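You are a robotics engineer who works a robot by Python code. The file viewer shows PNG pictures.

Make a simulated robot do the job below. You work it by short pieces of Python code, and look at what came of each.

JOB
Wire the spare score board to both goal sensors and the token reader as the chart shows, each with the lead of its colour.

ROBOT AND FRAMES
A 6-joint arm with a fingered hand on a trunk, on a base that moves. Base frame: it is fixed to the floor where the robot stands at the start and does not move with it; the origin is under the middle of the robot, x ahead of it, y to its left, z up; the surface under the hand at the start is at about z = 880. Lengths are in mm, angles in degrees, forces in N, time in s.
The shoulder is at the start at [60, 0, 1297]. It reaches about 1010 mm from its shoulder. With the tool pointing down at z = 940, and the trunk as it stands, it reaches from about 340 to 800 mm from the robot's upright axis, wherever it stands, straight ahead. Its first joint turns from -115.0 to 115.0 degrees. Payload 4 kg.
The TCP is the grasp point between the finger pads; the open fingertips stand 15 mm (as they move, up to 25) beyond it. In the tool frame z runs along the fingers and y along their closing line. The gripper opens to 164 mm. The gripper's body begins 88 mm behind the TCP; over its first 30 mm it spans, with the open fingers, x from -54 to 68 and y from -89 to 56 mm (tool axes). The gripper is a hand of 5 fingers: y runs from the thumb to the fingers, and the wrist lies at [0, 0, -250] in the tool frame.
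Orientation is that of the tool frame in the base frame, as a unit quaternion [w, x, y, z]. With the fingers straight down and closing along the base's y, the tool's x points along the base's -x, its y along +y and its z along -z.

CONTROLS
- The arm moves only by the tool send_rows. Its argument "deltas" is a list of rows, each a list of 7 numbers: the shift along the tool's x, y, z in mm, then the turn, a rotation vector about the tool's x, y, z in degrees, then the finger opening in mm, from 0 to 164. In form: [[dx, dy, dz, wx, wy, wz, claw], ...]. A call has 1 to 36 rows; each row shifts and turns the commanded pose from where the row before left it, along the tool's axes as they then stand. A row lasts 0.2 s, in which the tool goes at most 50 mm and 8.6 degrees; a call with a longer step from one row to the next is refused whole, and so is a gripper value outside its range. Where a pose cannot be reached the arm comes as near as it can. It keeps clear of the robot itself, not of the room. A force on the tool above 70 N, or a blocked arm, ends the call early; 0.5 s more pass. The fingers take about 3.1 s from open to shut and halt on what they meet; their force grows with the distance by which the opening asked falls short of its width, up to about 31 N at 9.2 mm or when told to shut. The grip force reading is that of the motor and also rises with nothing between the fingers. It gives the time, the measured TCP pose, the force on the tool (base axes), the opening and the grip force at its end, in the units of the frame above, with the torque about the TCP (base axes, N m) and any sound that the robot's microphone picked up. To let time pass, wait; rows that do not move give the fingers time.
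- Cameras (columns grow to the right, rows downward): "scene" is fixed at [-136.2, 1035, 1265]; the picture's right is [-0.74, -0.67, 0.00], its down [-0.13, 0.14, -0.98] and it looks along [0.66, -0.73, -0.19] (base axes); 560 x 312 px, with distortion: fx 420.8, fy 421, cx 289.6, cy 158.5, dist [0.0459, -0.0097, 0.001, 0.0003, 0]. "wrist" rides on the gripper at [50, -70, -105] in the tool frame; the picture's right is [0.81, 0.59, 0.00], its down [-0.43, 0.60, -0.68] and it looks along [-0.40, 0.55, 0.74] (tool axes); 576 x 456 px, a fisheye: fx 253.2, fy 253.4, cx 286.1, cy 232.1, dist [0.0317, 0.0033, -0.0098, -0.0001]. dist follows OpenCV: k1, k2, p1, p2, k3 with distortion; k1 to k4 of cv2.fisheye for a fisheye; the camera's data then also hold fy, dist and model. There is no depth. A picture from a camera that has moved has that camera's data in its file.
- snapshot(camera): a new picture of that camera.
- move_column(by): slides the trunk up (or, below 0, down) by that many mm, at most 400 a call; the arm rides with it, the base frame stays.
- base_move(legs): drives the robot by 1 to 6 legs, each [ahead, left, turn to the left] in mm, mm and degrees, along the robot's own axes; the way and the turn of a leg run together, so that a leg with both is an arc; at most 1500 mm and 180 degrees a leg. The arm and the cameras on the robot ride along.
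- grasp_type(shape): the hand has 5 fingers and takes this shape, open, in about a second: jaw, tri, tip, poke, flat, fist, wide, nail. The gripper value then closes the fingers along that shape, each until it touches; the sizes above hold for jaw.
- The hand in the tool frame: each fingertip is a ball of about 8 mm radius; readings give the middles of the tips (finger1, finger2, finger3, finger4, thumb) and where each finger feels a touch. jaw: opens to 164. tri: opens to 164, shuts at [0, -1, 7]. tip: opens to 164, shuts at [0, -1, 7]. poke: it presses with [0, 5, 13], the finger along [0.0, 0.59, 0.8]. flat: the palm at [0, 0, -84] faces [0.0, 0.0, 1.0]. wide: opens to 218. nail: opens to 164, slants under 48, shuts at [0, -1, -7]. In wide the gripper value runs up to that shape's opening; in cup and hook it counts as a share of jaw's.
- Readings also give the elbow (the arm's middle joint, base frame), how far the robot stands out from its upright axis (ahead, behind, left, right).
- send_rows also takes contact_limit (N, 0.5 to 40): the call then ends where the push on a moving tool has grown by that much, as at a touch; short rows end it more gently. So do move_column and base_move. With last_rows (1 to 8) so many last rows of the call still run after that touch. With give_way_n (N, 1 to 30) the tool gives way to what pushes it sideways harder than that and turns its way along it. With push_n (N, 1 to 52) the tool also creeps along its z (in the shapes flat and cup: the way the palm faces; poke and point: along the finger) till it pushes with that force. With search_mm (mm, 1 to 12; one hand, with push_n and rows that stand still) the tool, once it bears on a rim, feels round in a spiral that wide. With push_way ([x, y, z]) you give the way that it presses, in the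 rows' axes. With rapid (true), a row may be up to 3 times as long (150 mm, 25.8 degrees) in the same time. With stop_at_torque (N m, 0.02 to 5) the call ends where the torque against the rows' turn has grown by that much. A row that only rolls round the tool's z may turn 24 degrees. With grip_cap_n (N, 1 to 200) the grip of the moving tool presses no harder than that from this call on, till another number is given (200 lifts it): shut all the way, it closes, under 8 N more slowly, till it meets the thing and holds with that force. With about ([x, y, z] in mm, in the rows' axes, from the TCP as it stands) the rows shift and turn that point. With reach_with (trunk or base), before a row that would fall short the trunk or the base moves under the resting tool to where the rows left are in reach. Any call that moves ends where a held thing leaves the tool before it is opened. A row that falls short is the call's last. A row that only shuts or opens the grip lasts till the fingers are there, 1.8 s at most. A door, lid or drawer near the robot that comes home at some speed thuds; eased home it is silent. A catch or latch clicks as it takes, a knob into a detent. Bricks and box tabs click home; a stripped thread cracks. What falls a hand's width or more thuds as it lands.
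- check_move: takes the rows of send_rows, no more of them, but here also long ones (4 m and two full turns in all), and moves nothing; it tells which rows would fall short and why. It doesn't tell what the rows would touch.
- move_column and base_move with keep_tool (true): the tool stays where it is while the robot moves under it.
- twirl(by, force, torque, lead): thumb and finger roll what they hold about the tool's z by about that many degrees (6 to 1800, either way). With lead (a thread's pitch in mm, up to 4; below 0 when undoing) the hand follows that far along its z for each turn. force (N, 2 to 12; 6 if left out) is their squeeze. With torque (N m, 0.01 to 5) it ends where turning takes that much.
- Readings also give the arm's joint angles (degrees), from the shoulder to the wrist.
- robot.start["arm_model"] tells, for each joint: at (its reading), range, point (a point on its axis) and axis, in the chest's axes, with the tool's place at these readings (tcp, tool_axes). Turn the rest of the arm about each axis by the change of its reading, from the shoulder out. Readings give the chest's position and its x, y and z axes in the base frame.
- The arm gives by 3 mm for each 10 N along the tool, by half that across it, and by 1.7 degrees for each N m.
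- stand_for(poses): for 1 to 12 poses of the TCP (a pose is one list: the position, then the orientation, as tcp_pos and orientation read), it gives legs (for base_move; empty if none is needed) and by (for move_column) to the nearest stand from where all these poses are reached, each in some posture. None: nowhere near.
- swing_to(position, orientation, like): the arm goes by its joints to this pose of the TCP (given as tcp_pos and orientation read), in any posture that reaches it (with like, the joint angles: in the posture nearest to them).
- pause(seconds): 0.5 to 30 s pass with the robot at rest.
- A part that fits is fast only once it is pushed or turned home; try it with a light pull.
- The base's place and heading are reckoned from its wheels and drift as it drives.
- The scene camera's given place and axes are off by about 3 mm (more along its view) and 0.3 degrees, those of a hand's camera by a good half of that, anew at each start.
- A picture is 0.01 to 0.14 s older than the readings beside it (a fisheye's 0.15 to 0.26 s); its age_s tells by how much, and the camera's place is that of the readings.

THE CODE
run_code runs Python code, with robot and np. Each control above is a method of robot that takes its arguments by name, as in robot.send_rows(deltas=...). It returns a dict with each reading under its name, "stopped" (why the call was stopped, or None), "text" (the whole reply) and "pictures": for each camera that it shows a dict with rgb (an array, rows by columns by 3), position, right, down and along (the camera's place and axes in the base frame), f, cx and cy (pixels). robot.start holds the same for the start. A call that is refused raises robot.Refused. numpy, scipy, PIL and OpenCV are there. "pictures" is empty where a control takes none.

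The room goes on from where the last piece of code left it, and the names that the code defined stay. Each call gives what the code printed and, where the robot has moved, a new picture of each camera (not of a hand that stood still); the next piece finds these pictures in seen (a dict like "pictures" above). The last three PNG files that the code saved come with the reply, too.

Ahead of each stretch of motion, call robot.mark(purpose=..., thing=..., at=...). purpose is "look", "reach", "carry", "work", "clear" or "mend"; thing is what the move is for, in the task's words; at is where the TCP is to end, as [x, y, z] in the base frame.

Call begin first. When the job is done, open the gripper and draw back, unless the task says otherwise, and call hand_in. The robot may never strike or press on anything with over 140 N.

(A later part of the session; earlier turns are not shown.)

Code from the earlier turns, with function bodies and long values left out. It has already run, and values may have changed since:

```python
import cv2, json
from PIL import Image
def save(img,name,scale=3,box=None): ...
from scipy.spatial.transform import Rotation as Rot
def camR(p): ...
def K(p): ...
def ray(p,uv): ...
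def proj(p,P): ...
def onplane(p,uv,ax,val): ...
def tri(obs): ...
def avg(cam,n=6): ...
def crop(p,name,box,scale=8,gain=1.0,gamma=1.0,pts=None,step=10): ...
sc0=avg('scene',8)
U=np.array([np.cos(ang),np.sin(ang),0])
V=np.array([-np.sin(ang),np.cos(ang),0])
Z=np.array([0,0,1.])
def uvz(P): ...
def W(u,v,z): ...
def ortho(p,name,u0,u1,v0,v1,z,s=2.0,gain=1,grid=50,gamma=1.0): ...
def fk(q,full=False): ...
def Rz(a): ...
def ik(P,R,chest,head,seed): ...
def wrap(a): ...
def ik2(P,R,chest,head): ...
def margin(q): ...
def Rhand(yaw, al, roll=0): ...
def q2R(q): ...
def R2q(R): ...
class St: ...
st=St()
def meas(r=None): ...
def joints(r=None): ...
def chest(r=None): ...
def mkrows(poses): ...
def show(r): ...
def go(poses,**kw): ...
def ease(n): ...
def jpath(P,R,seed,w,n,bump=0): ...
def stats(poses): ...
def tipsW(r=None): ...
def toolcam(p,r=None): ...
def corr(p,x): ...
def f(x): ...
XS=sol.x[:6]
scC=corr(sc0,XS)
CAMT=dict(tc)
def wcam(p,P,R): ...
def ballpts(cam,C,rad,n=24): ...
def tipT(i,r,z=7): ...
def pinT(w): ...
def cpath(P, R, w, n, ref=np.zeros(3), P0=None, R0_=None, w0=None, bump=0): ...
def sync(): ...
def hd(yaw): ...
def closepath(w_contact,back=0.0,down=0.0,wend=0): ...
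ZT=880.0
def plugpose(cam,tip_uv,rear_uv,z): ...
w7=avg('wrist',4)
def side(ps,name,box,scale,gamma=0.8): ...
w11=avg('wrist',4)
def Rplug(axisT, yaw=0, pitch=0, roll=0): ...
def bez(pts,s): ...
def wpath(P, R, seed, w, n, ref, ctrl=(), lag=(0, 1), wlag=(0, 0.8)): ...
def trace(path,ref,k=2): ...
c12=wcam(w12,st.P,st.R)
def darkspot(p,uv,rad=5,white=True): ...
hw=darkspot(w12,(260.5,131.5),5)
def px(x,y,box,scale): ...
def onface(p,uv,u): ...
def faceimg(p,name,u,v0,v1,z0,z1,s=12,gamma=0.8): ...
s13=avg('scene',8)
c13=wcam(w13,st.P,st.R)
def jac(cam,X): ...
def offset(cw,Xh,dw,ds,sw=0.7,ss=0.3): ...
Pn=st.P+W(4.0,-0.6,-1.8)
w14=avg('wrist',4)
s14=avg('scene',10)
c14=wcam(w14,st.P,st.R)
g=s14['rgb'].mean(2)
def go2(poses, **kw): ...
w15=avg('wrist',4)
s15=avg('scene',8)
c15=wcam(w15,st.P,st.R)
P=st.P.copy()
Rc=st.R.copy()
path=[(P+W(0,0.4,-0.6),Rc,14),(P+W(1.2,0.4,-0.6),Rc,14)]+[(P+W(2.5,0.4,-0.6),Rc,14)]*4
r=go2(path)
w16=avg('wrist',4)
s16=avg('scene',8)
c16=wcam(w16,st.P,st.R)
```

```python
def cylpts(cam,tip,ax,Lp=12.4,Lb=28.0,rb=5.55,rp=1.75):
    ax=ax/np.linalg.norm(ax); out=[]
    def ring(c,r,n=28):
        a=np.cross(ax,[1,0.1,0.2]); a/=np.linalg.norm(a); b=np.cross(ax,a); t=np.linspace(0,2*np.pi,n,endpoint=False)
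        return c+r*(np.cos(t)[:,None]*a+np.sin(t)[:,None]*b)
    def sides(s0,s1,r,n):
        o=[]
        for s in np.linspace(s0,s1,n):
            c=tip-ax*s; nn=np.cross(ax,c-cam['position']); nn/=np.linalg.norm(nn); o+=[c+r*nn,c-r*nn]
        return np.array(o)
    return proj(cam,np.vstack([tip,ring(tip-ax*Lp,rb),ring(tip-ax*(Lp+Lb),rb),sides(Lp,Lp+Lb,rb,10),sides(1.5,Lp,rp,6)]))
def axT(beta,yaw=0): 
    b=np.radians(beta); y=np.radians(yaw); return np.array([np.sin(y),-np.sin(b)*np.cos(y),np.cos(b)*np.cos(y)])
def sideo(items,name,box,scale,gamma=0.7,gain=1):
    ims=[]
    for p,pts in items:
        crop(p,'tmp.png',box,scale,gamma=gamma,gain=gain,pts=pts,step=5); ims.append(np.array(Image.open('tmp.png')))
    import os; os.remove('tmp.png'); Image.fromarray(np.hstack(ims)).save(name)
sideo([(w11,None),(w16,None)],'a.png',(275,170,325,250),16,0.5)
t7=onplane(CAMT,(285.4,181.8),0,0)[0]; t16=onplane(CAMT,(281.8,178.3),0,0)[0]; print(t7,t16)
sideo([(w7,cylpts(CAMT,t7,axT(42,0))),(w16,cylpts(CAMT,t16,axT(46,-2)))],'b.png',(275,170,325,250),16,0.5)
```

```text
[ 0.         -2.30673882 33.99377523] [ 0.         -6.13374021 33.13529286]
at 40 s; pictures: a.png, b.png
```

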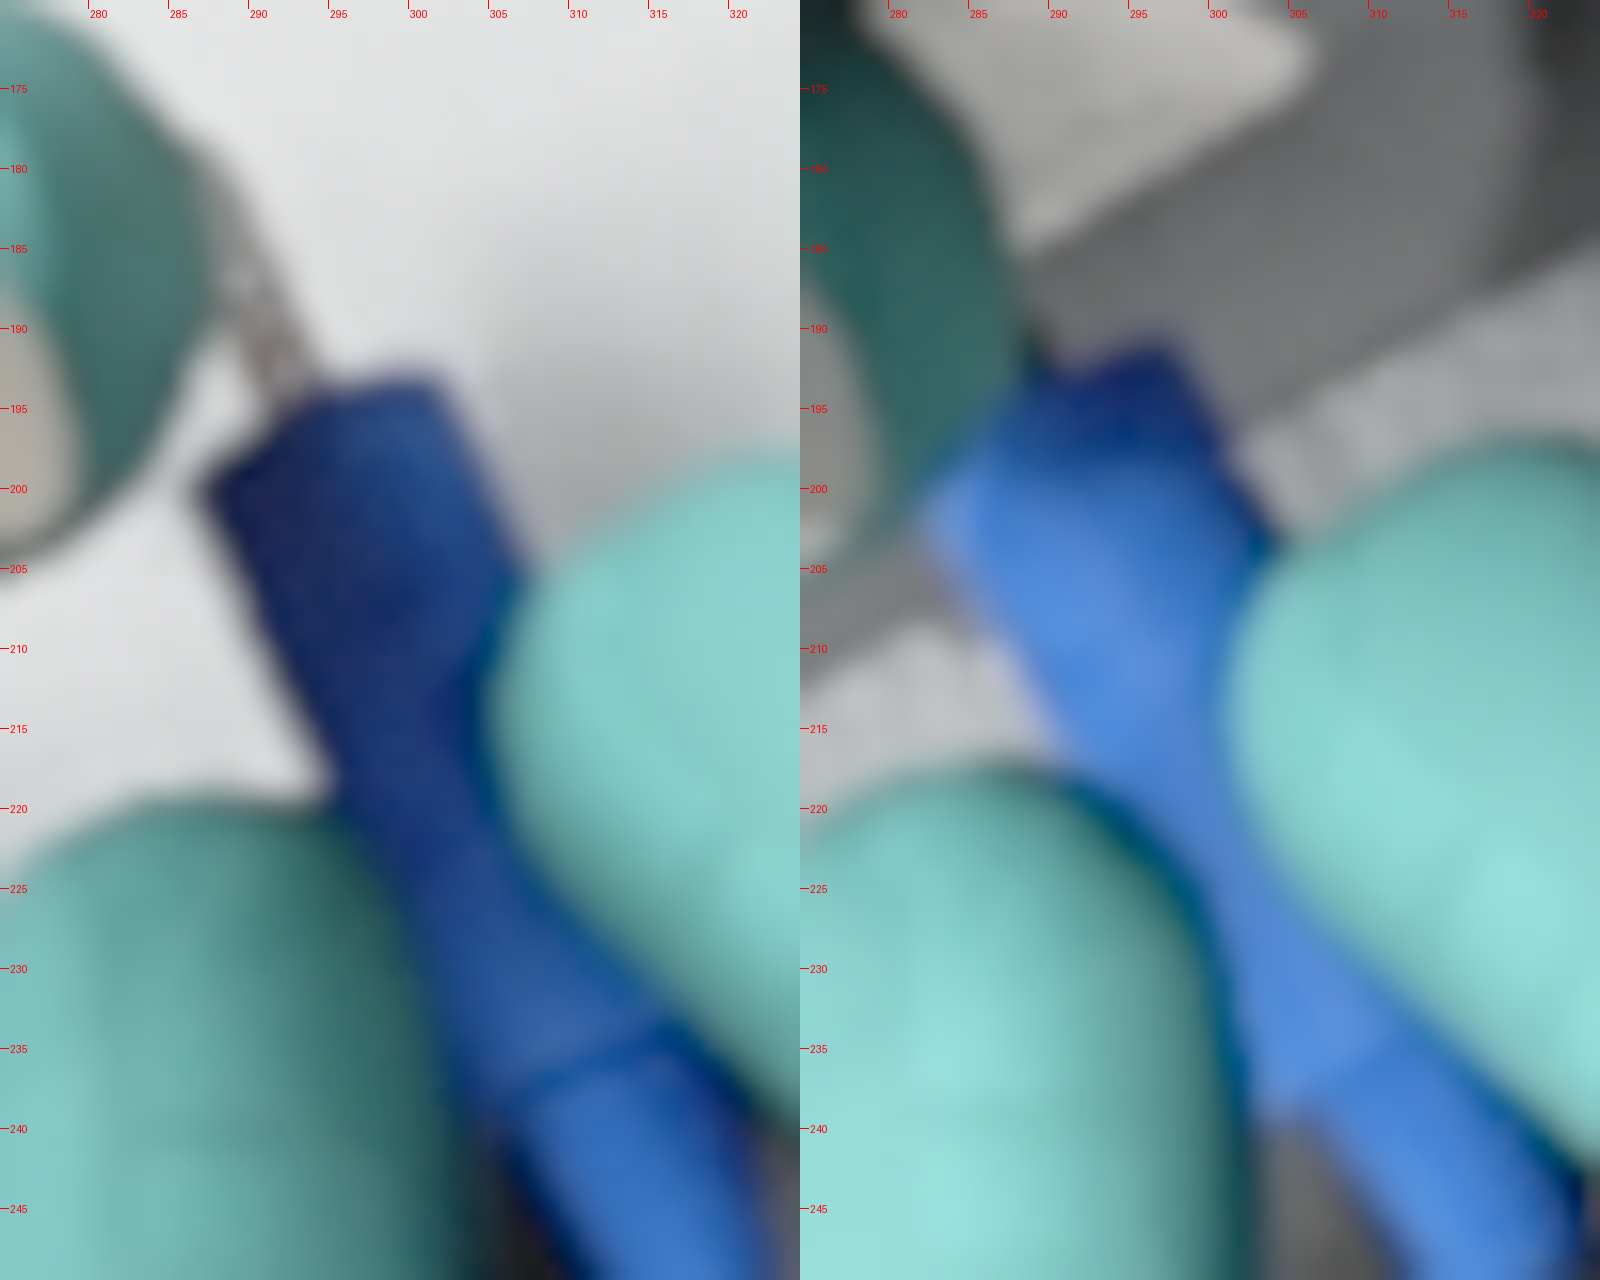

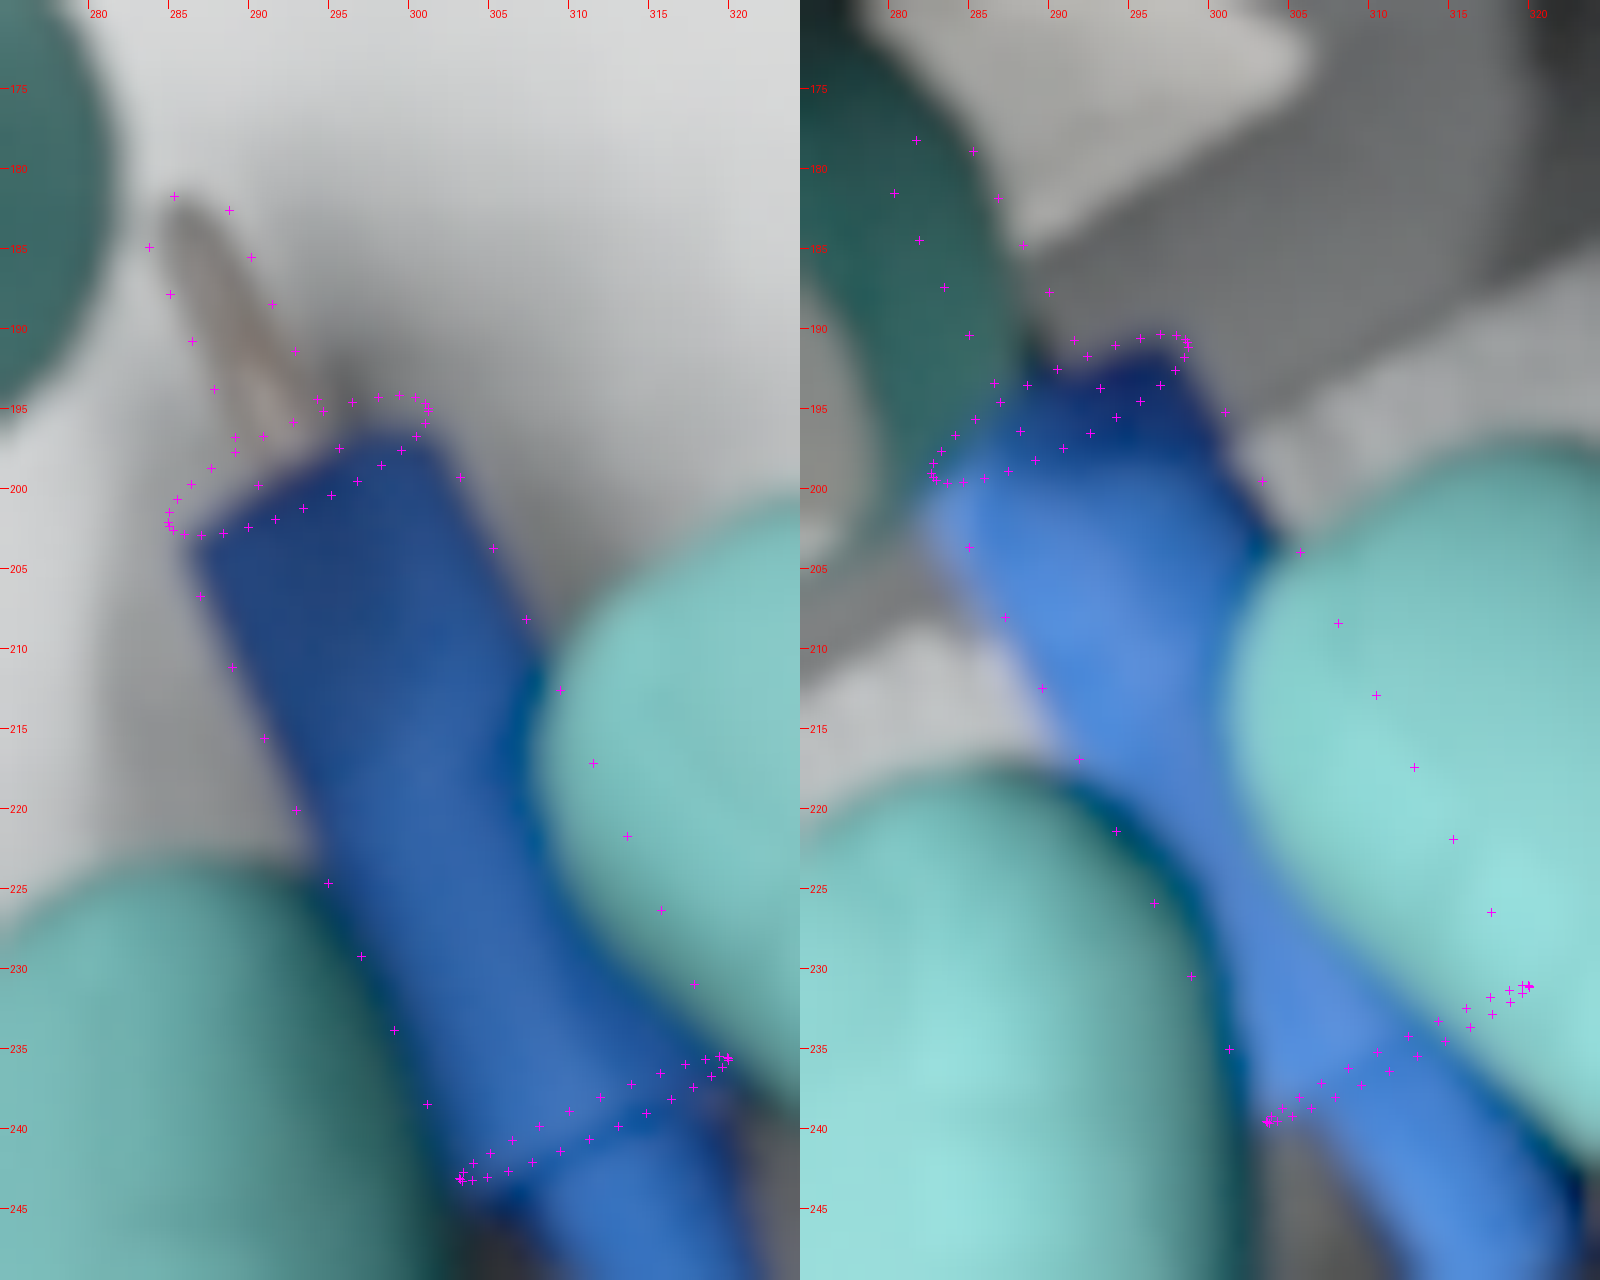

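```python
P=st.P.copy(); Rc=st.R.copy()
path=[(P+W(0,0,z),Rc,14) for z in(1,2,3,4,4,4,4)]
r=go2(path)
print('mean uvz',uvz(r['mean force']).round(2))
w17=avg('wrist',4); s17=avg('scene',8); c17=wcam(w17,st.P,st.R)
side([w16,w17],'a.png',(260,150,335,260),10,0.6)
side([s16,s17],'b.png',(150,215,190,248),20,0.8)
```

```text
t 41.6 stopped None | tcp uvz [758.6 360.  947.2] err [ 0.8 -0.5 -2.6] [-0.4  0.4  0.2]
  F uvz [-3.9 -0.3 -2.5] T [-0.05, 0.13, 0.02] w 13.9 ff 0.0 q [-52.5  68.   73.6  75.4 -29.3 130.8] chest z 1296.1
  tips [[112.9, -36.9, -10.6], [9.9, 12.5, 6.9], [-10.1, 12.8, 6.7], [-111.8, -37.2, -10.3], [-0.2, -15.0, 6.8]]
   mean force : [-3.81, -0.77, -1.79]
   touch : [None, [6.3, 14.4, 13.5], [-5.2, 14.4, 14.2], None, None]
   joints allow a turn about the tool's z of : [40.0, -300.0]
mean uvz [-3.88  0.29 -1.79]
at 42 s; pictures: scene, wrist, a.png, b.png
```

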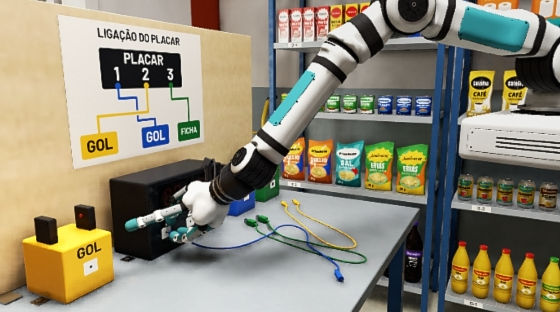

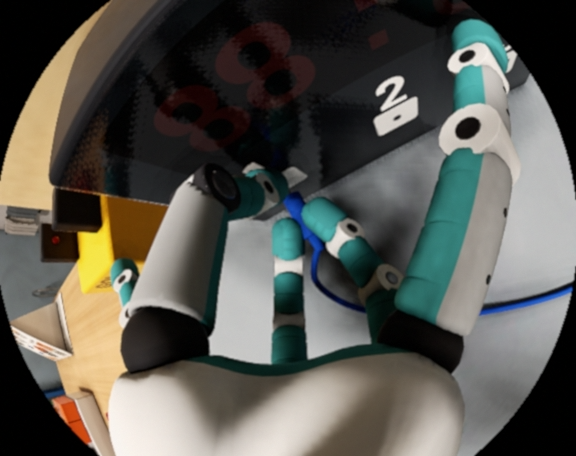

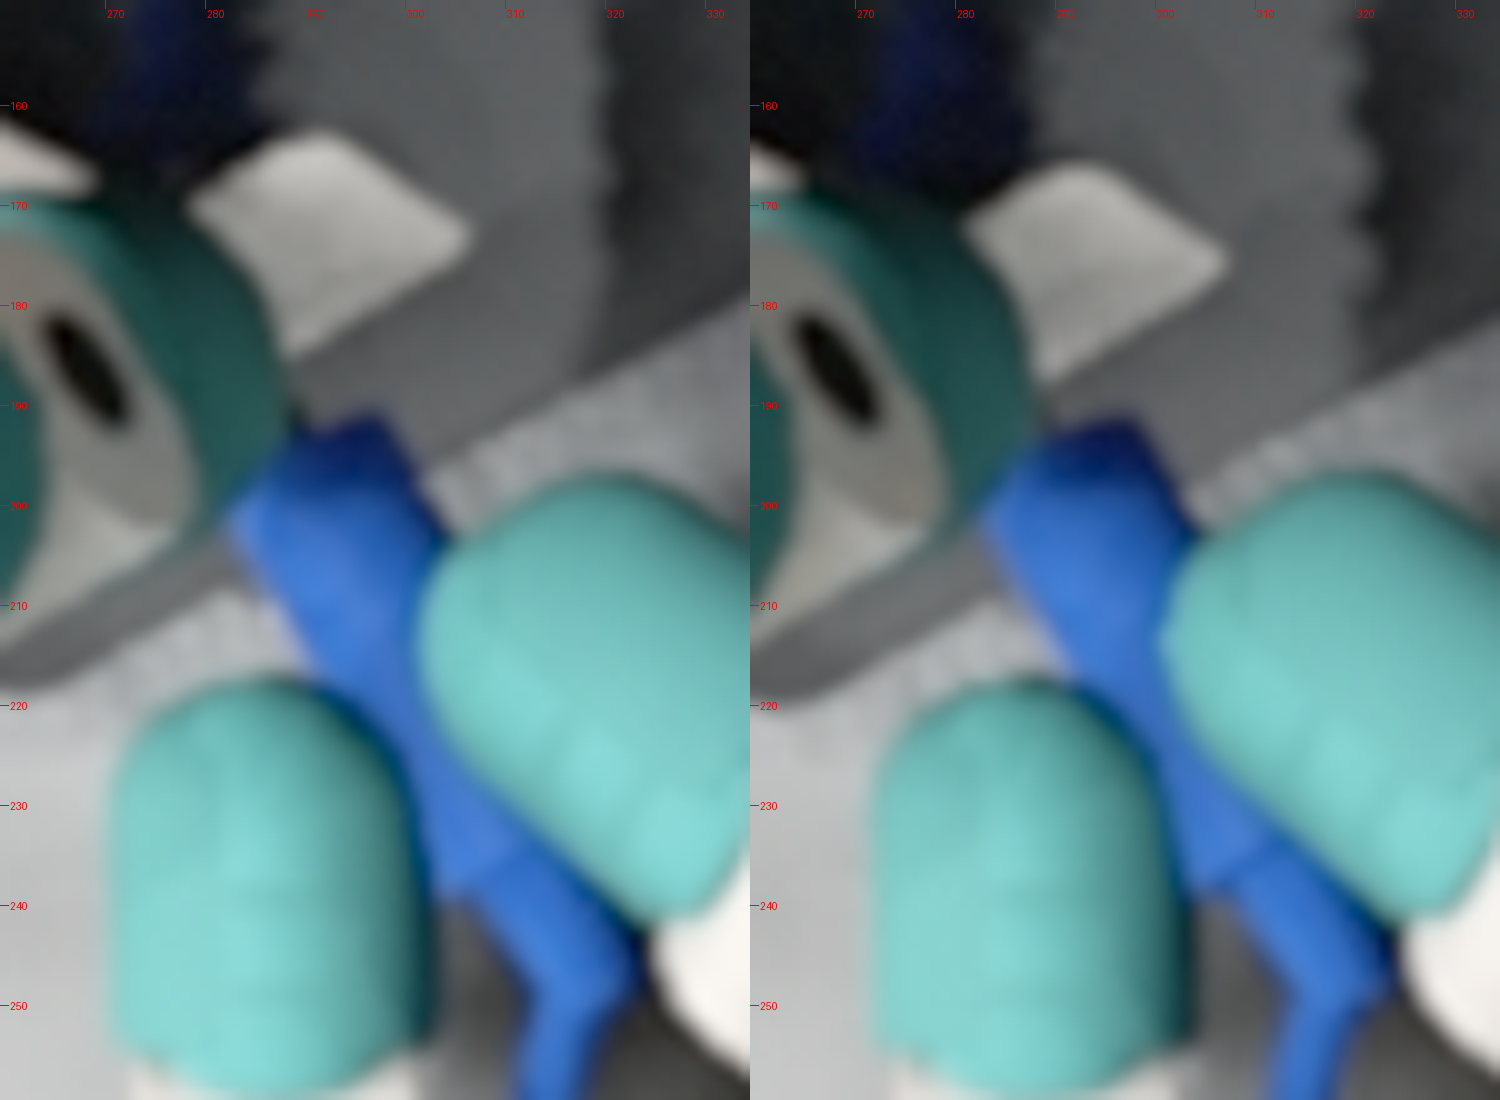

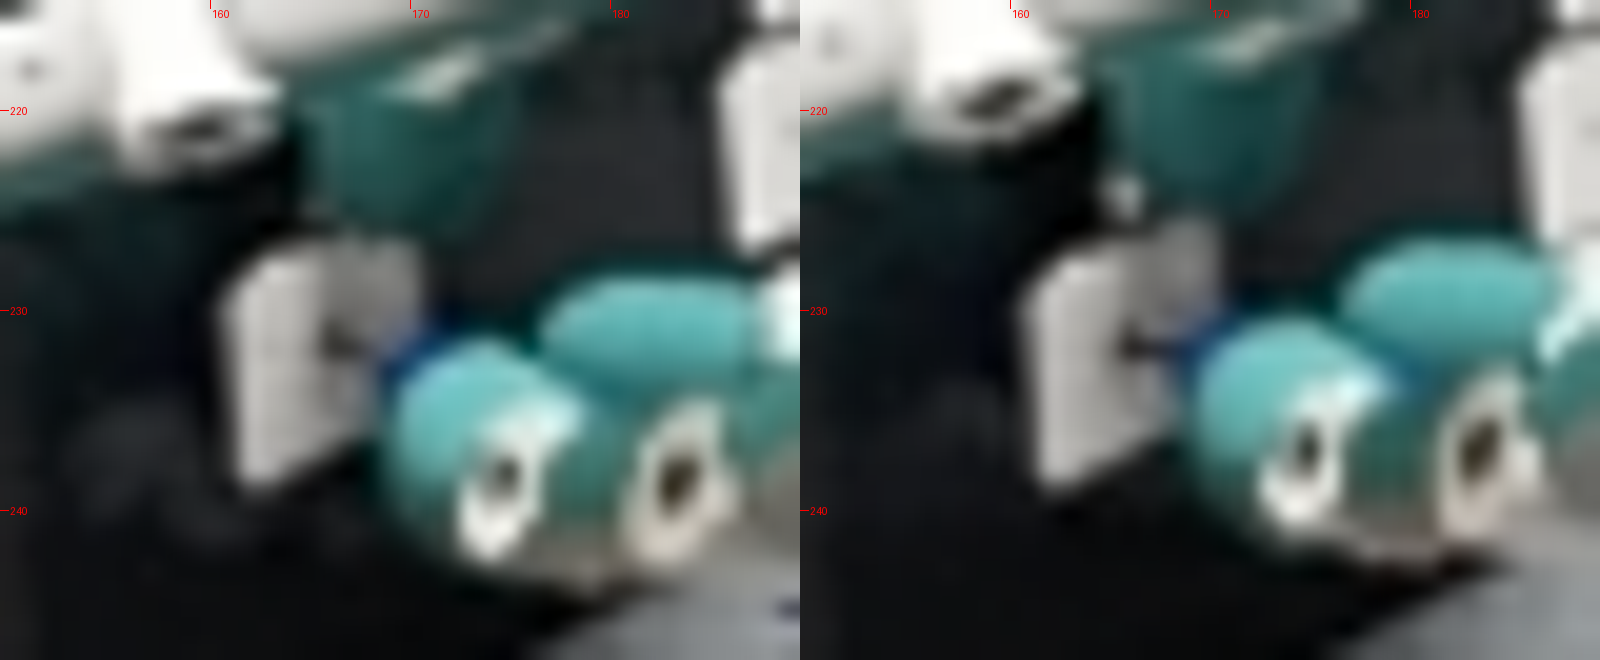

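```python
for s in(s15,s16,s17):
    print(s['rgb'][228:236,163:173,0].round(0).astype(int))
def plate_fit(cam,c0,hw_=14.6,hh=12.6,mask=None,rc=3.0):
    # edge fit of the white plate on the face plane; returns centre
    g=np.asarray(cam['rgb'],float).mean(2).astype(np.float32); pts=[]
    for nv,nz,L,Hh in[(1,0,hw_,hh),(-1,0,hw_,hh),(0,1,hh,hw_),(0,-1,hh,hw_)]:
        for t in np.linspace(-(Hh-rc-1),Hh-rc-1,9):
            n=nv*V+nz*Z; tt=(Z if nv else V)*t
            ss=np.arange(-4,4.01,0.1); q=proj(cam,c0+tt+n*(L+ss[:,None])).astype(np.float32)
            col=cv2.remap(np.asarray(cam['rgb'],np.float32),q[:,0][None],q[:,1][None],cv2.INTER_CUBIC)[0]
            pr=col[:,0]
            if pr[:8].mean()-pr[-8:].mean()<45 or np.ptp(col[:8].mean(0))>25: continue
            if mask and mask(q[40]): continue
            lv=(pr[:8].mean()+pr[-8:].mean())/2; k=np.where((pr[:-1]>=lv)&(pr[1:]<lv))[0]
            if len(k)==0: continue
            k=k[0]; pts.append((nv,nz,L+ss[k]+0.1*(pr[k]-lv)/(pr[k]-pr[k+1])))
    pts=np.array(pts); out={}
    for key in[(1,0),(-1,0),(0,1),(0,-1)]:
        m=pts[(pts[:,0]==key[0])&(pts[:,1]==key[1]),2]
        if len(m): out[key]=(np.median(m).round(2),len(m))
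    return out
print(plate_fit(c12,onface(c12,hw,785.7)[0]))
for c in(c13,c14,c15,c16,c17):
    c0=W(785.7,359.8,932); o=plate_fit(c,c0,mask=lambda q:np.hypot(q[0]-268,q[1]-188)<23)
    print(o)
```

```text
[[181 177 164 126 115 115 118  93  32  15]
 [181 171 160 123 108 109 114  93  26   8]
 [177 171 157 115  93  95  96  77  18   0]
 [172 168 138  68  73  90  91  70  26  15]
 [172 163 116  48  50  53  47  30  24  69]
 [176 164 135 101  92  82  32  42  85  95]
 [172 159 132 103 105  71  24  68  88  84]
 [171 157 135 111  98  75  43  78  79  79]]
[[180 176 146 106 100 107 107  82  27  13]
 [182 171 142 103  96  99 104  90  27   9]
 [177 171 140  92  86  90  92  78  21   0]
 [173 168 130  55  68  88  79  64  17   0]
 [162 158 114  47  41  56  59  28  12  34]
 [175 160 129  88  82  57  14  22  76 108]
 [168 151 122  93  98  64  20  73  98  95]
 [165 151 127 101  89  62  33  84  87  88]]
[[183 176 155 112  94  99 105  78  21  12]
 [178 162 144 107  91  90  90  68  17   1]
 [168 154 136  99  90  74  72  58  17   1]
 [167 150 119  61  84  76  53  26  18  52]
 [162 143  96  32  33  25  17  33  81 103]
 [165 148 110  88  92  47  21  66  92  92]
 [160 143 124 106 108  65  32  79  83  85]
 [160 145 134 114 100  77  45  73  74  82]]
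{(1, 0): (np.float64(13.86), 9), (-1, 0): (np.float64(14.44), 9), (0, 1): (np.float64(12.62), 7), (0, -1): (np.float64(11.8), 9)}
{(-1, 0): (np.float64(14.34), 9), (0, 1): (np.float64(13.67), 3), (0, -1): (np.float64(10.61), 5)}
{(-1, 0): (np.float64(13.83), 9), (0, 1): (np.float64(11.68), 3), (0, -1): (np.float64(12.6), 5)}
{(-1, 0): (np.float64(12.73), 9), (0, 1): (np.float64(10.51), 3), (0, -1): (np.float64(14.26), 4)}
{(-1, 0): (np.float64(13.58), 9), (0, 1): (np.float64(13.69), 2), (0, -1): (np.float64(10.44), 5)}
{(-1, 0): (np.float64(12.24), 9), (0, 1): (np.float64(13.79), 2), (0, -1): (np.float64(10.04), 2)}
at 42 s; pictures: none, as the robot has not moved
```

```python
P=st.P.copy(); Rc=st.R.copy()
path=[(P+W(u,0.3,0),Rc,14) for u in(1,2,3,3,3,3)]
r=go2(path)
print('mean uvz',uvz(r['mean force']).round(2))
w18=avg('wrist',4); s18=avg('scene',8); c18=wcam(w18,st.P,st.R)
side([w17,w18],'a.png',(260,150,335,260),10,0.6)
side([s17,s18],'b.png',(150,215,190,248),20,0.8)
```

```text
t 43.4 stopped None | tcp uvz [761.8 358.8 948.3] err [ 1.  -2.  -1.5] [-0.2  0.2 -0.1]
  F uvz [0.7 0.3 0.4] T [0.01, 0.04, -0.02] w 13.9 ff 0.1 q [-52.3  68.2  72.9  75.6 -29.3 130.4] chest z 1296.1
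  tips [[112.9, -36.9, -10.6], [-19.4, -3.6, -15.6], [16.1, 13.4, -3.4], [-111.8, -37.2, -10.3], [-0.2, -15.0, 6.8]]
   mean force : [-5.17, -2.01, -1.39]
   joints allow a turn about the tool's z of : [40.0, -300.0]
mean uvz [-5.52 -0.53 -1.39]
at 44 s; pictures: scene, wrist, a.png, b.png
```

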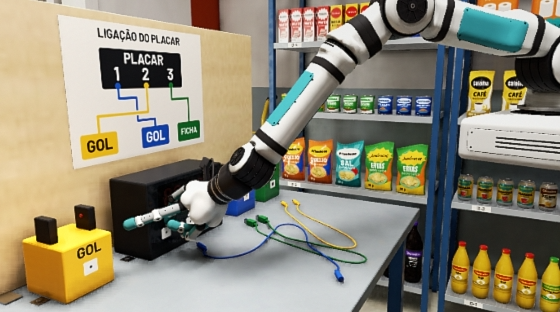

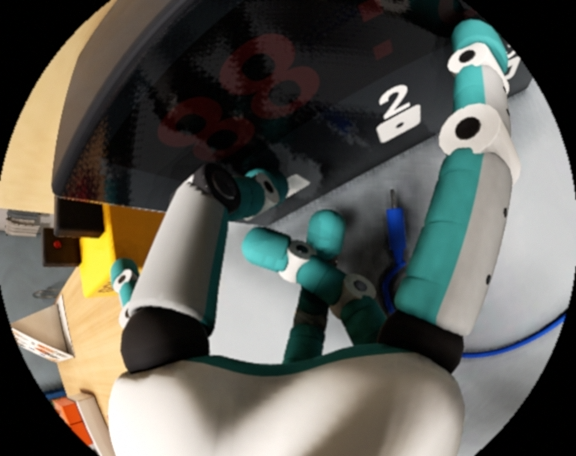

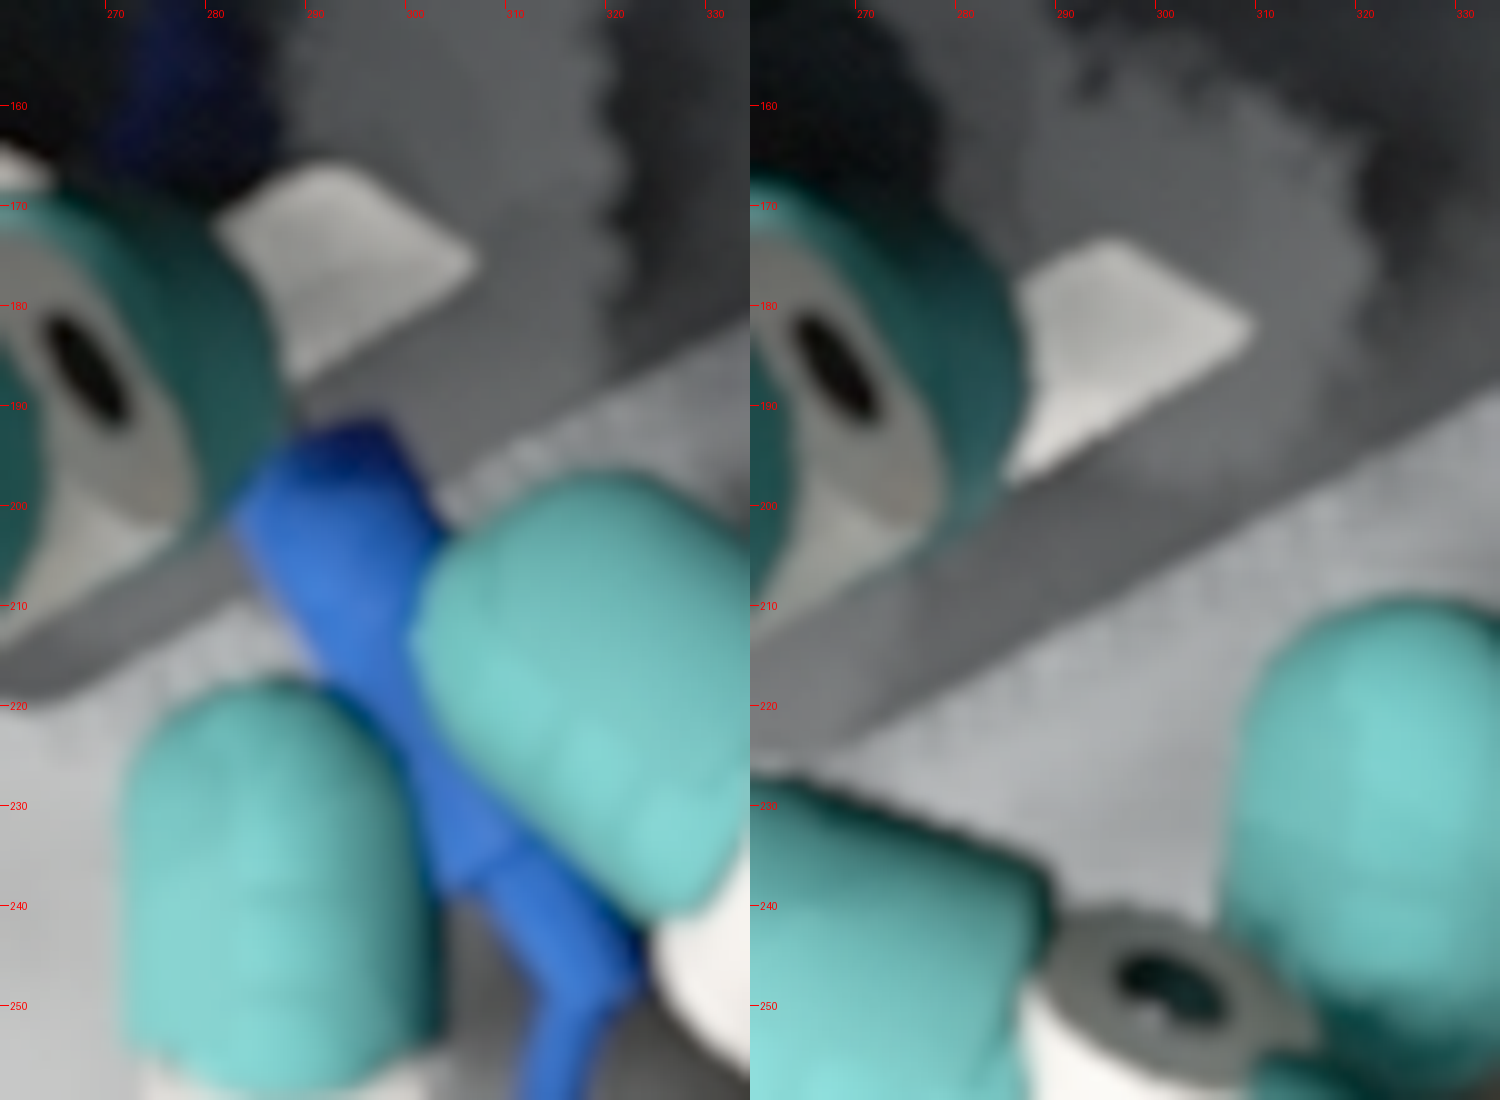

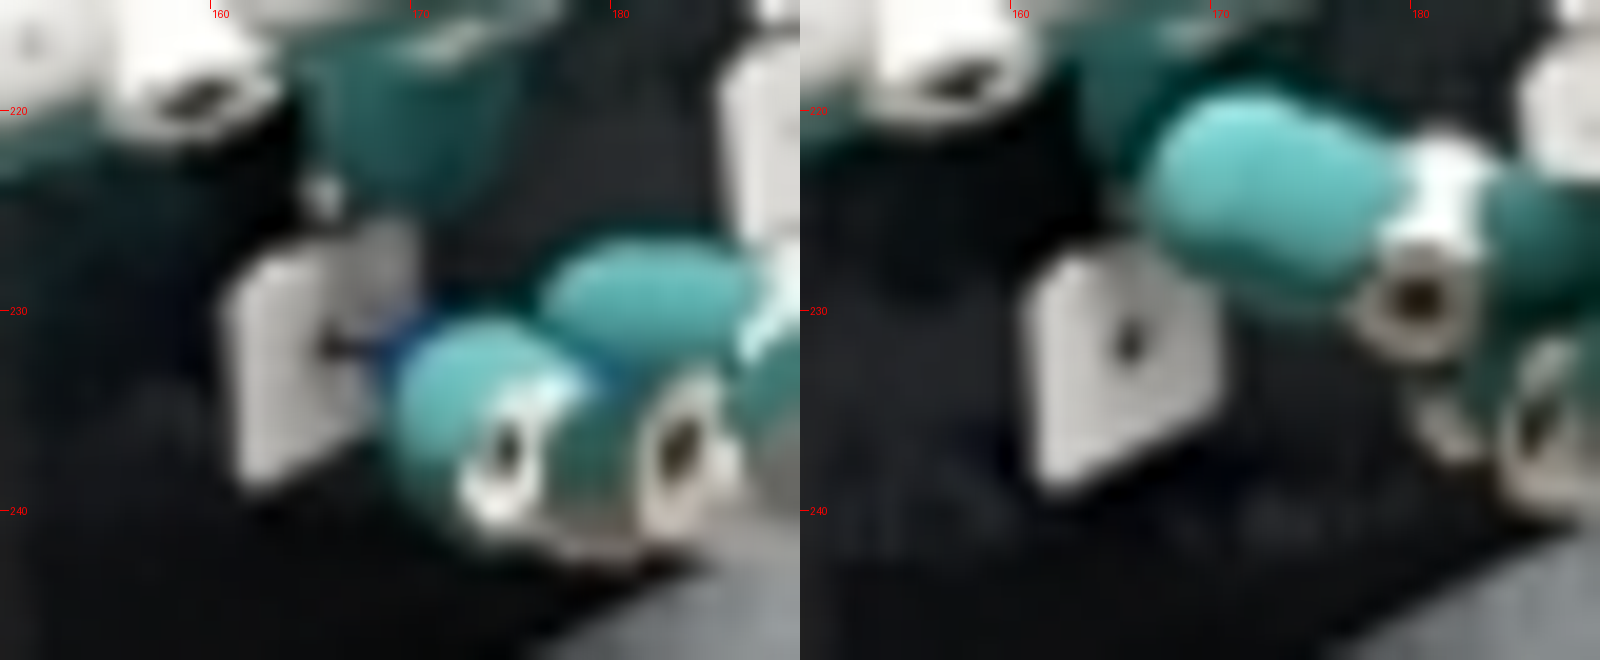

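```python
crop(w18,'a.png',(340,160,440,330),8,gamma=0.7)
crop(s18,'b.png',(180,225,260,275),16,gamma=0.8)
ortho(corr(s18,XS),'c.png',330,850,-250,620,884,1.7)
```

```text
at 44 s; pictures: a.png, b.png, c.png
```

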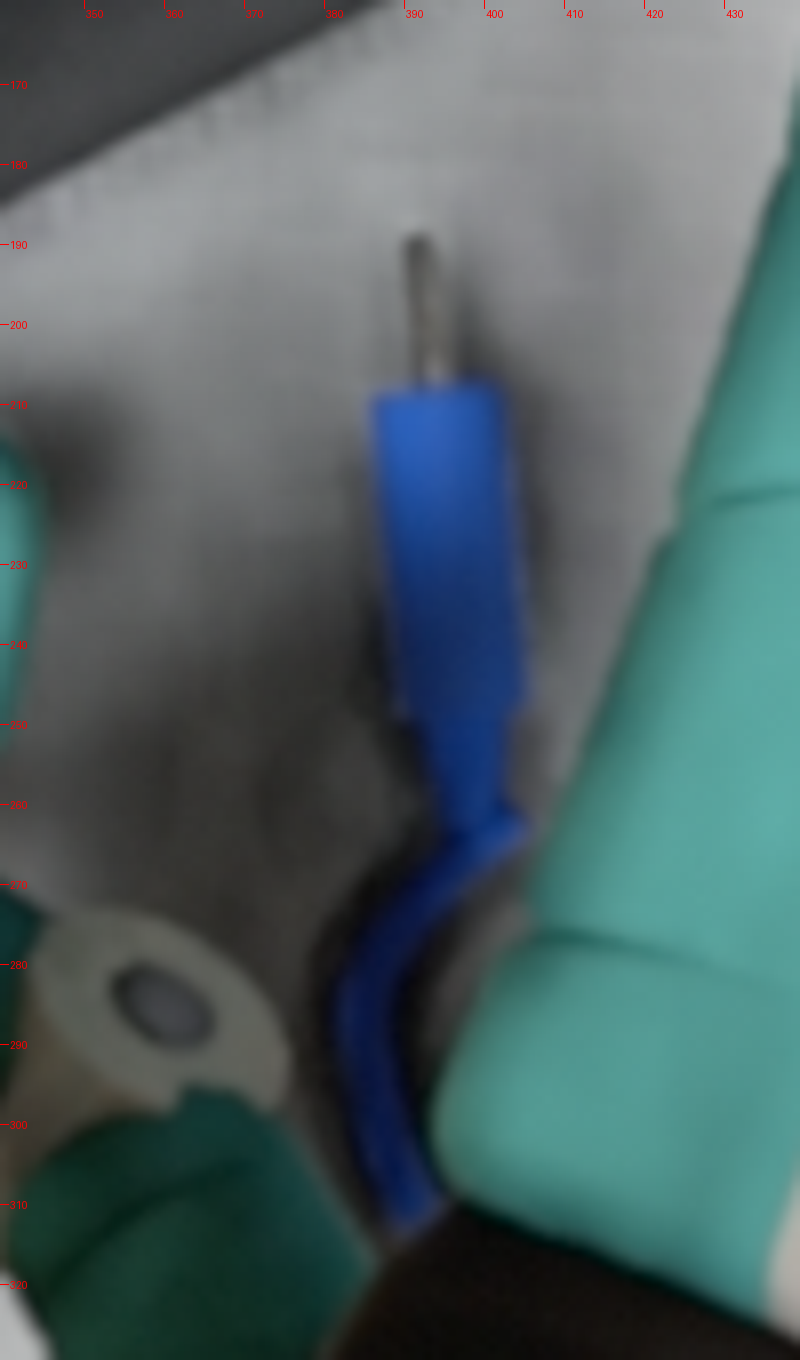

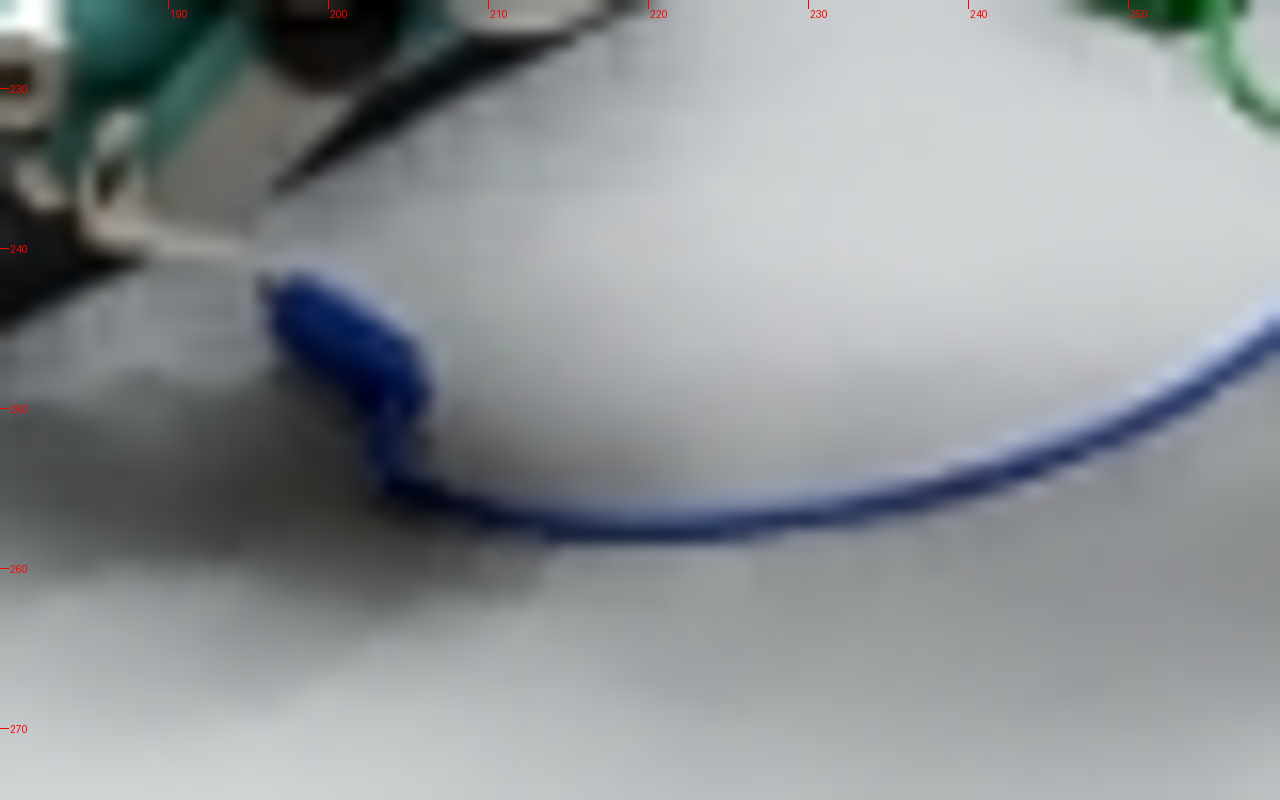

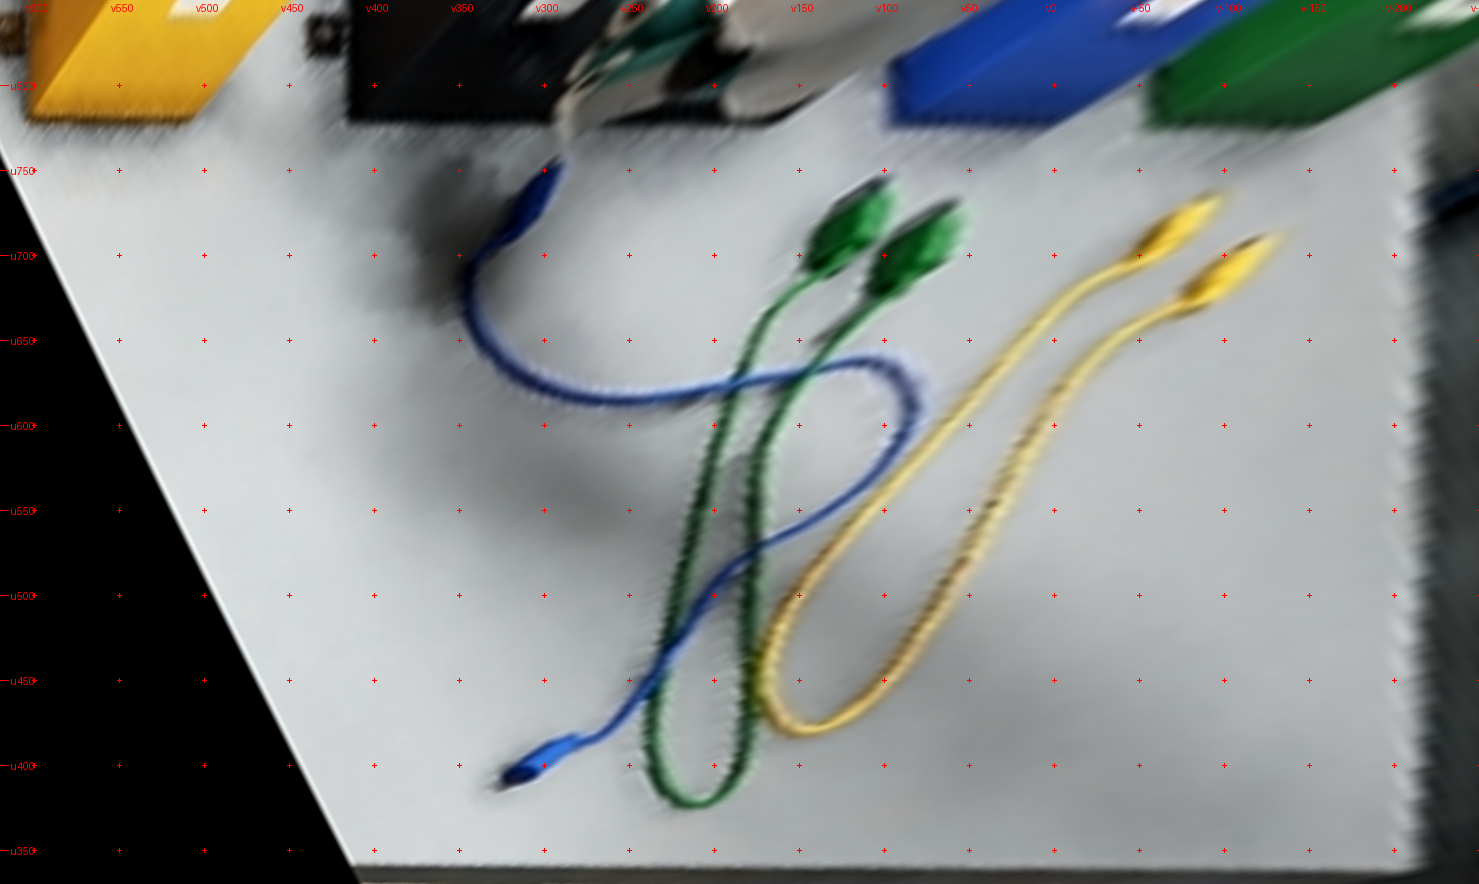

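```python
cm=wcam(w18,*meas())
tip,rear,yw=plugpose(c18,(391.8,188.8),(397.2,248.8),ZT+5.5+1.5)
tip,rear,yw=plugpose(cm,(391.8,188.8),(397.2,248.8),ZT+5.5)
print(uvz(tri([(scC,(195.8,242.3)),(cm,(391.8,188.8))])[0]))
def spread(P,R): return uvz(P+R@tipT(0,119,-11)).round(0),uvz(P+R@tipT(3,119,-11)).round(0)
Rg=Rhand(-15,39); G=rear-6*hd(-15); G[2]=ZT+24
Pg=G-Rg@pinT(40); print(spread(Pg,Rg))
a=st.P.copy()
path=[]
n=10; rv=Rot.from_matrix(Rg@st.R.T).as_rotvec()
for i,s in enumerate(ease(n)):
    path.append((bez([a,a-U*45,Pg+Z*14-U*6,Pg],s),Rot.from_rotvec(rv*s).as_matrix()@st.R,14 if i<2 else 40))
stats(path); trace(path,pinT(40),1)
robot.mark(purpose='mend',thing='blue lead, dropped first plug',at=Pg.tolist())
r=go(path)
w19=avg('wrist',4); c19=wcam(w19,st.P,st.R)
crop(w19,'a.png',(250,150,400,300),8,gamma=0.7)
```

```text
tip [764.1 304.  887. ] rear [724.3 319.2 887. ] yaw -21.0 len 42.6
tip [764.7 301.8 885.5] rear [724.9 317.1 885.5] yaw -21.1 len 42.6
[760.19524953 298.71914552 885.06300094]
(array([712., 203., 962.]), array([771., 422., 962.]))
n 10 max step 12.1 2.0
[749. 361. 928.] dip 37.0 yaw -0.0 roll -0.0 f1 [770. 247. 986.] f4 [771. 474. 986.] 14
[740. 360. 927.] dip 37.0 yaw -2.0 roll -0.0 f1 [758. 246. 985.] f4 [765. 472. 986.] 14
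[729. 355. 926.] dip 37.0 yaw -3.0 roll -0.0 f1 [744. 241. 984.] f4 [757. 467. 984.] 40
[721. 348. 924.] dip 38.0 yaw -5.0 roll -0.0 f1 [732. 233. 982.] f4 [754. 459. 982.] 40
[717. 340. 921.] dip 38.0 yaw -7.0 roll -0.0 f1 [724. 225. 979.] f4 [754. 449. 979.] 40
[715. 331. 917.] dip 38.0 yaw -9.0 roll -0.0 f1 [719. 216. 975.] f4 [756. 439. 975.] 40
[716. 324. 913.] dip 39.0 yaw -11.0 roll -0.0 f1 [716. 209. 971.] f4 [761. 431. 971.] 40
[717. 320. 908.] dip 39.0 yaw -13.0 roll -0.0 f1 [714. 204. 966.] f4 [766. 425. 966.] 40
[719. 319. 905.] dip 39.0 yaw -15.0 roll -0.0 f1 [713. 203. 963.] f4 [770. 422. 963.] 40
[719. 319. 904.] dip 39.0 yaw -15.0 roll 0.0 f1 [712. 203. 962.] f4 [771. 422. 962.] 40
t 46.0 stopped None | tcp uvz [728.9 317.9 924.6] err [ 1.3  1.4 -1.4] [-0.   0.  -0.2]
  F uvz [ 0.1 -0.3  0.2] T [-0.05, 0.03, 0.02] w 40.3 ff 0.0 q [-54.1  69.   74.7  89.7 -38.5 130.7] chest z 1296.1
  tips [[112.9, -36.9, -10.6], [17.1, 23.5, 6.0], [-16.1, 21.8, 6.8], [-111.8, -37.2, -10.3], [-0.2, -27.7, 7.5]]
   joints allow a turn about the tool's z of : [40.0, -300.0]
at 46 s; pictures: scene, wrist, a.png
```

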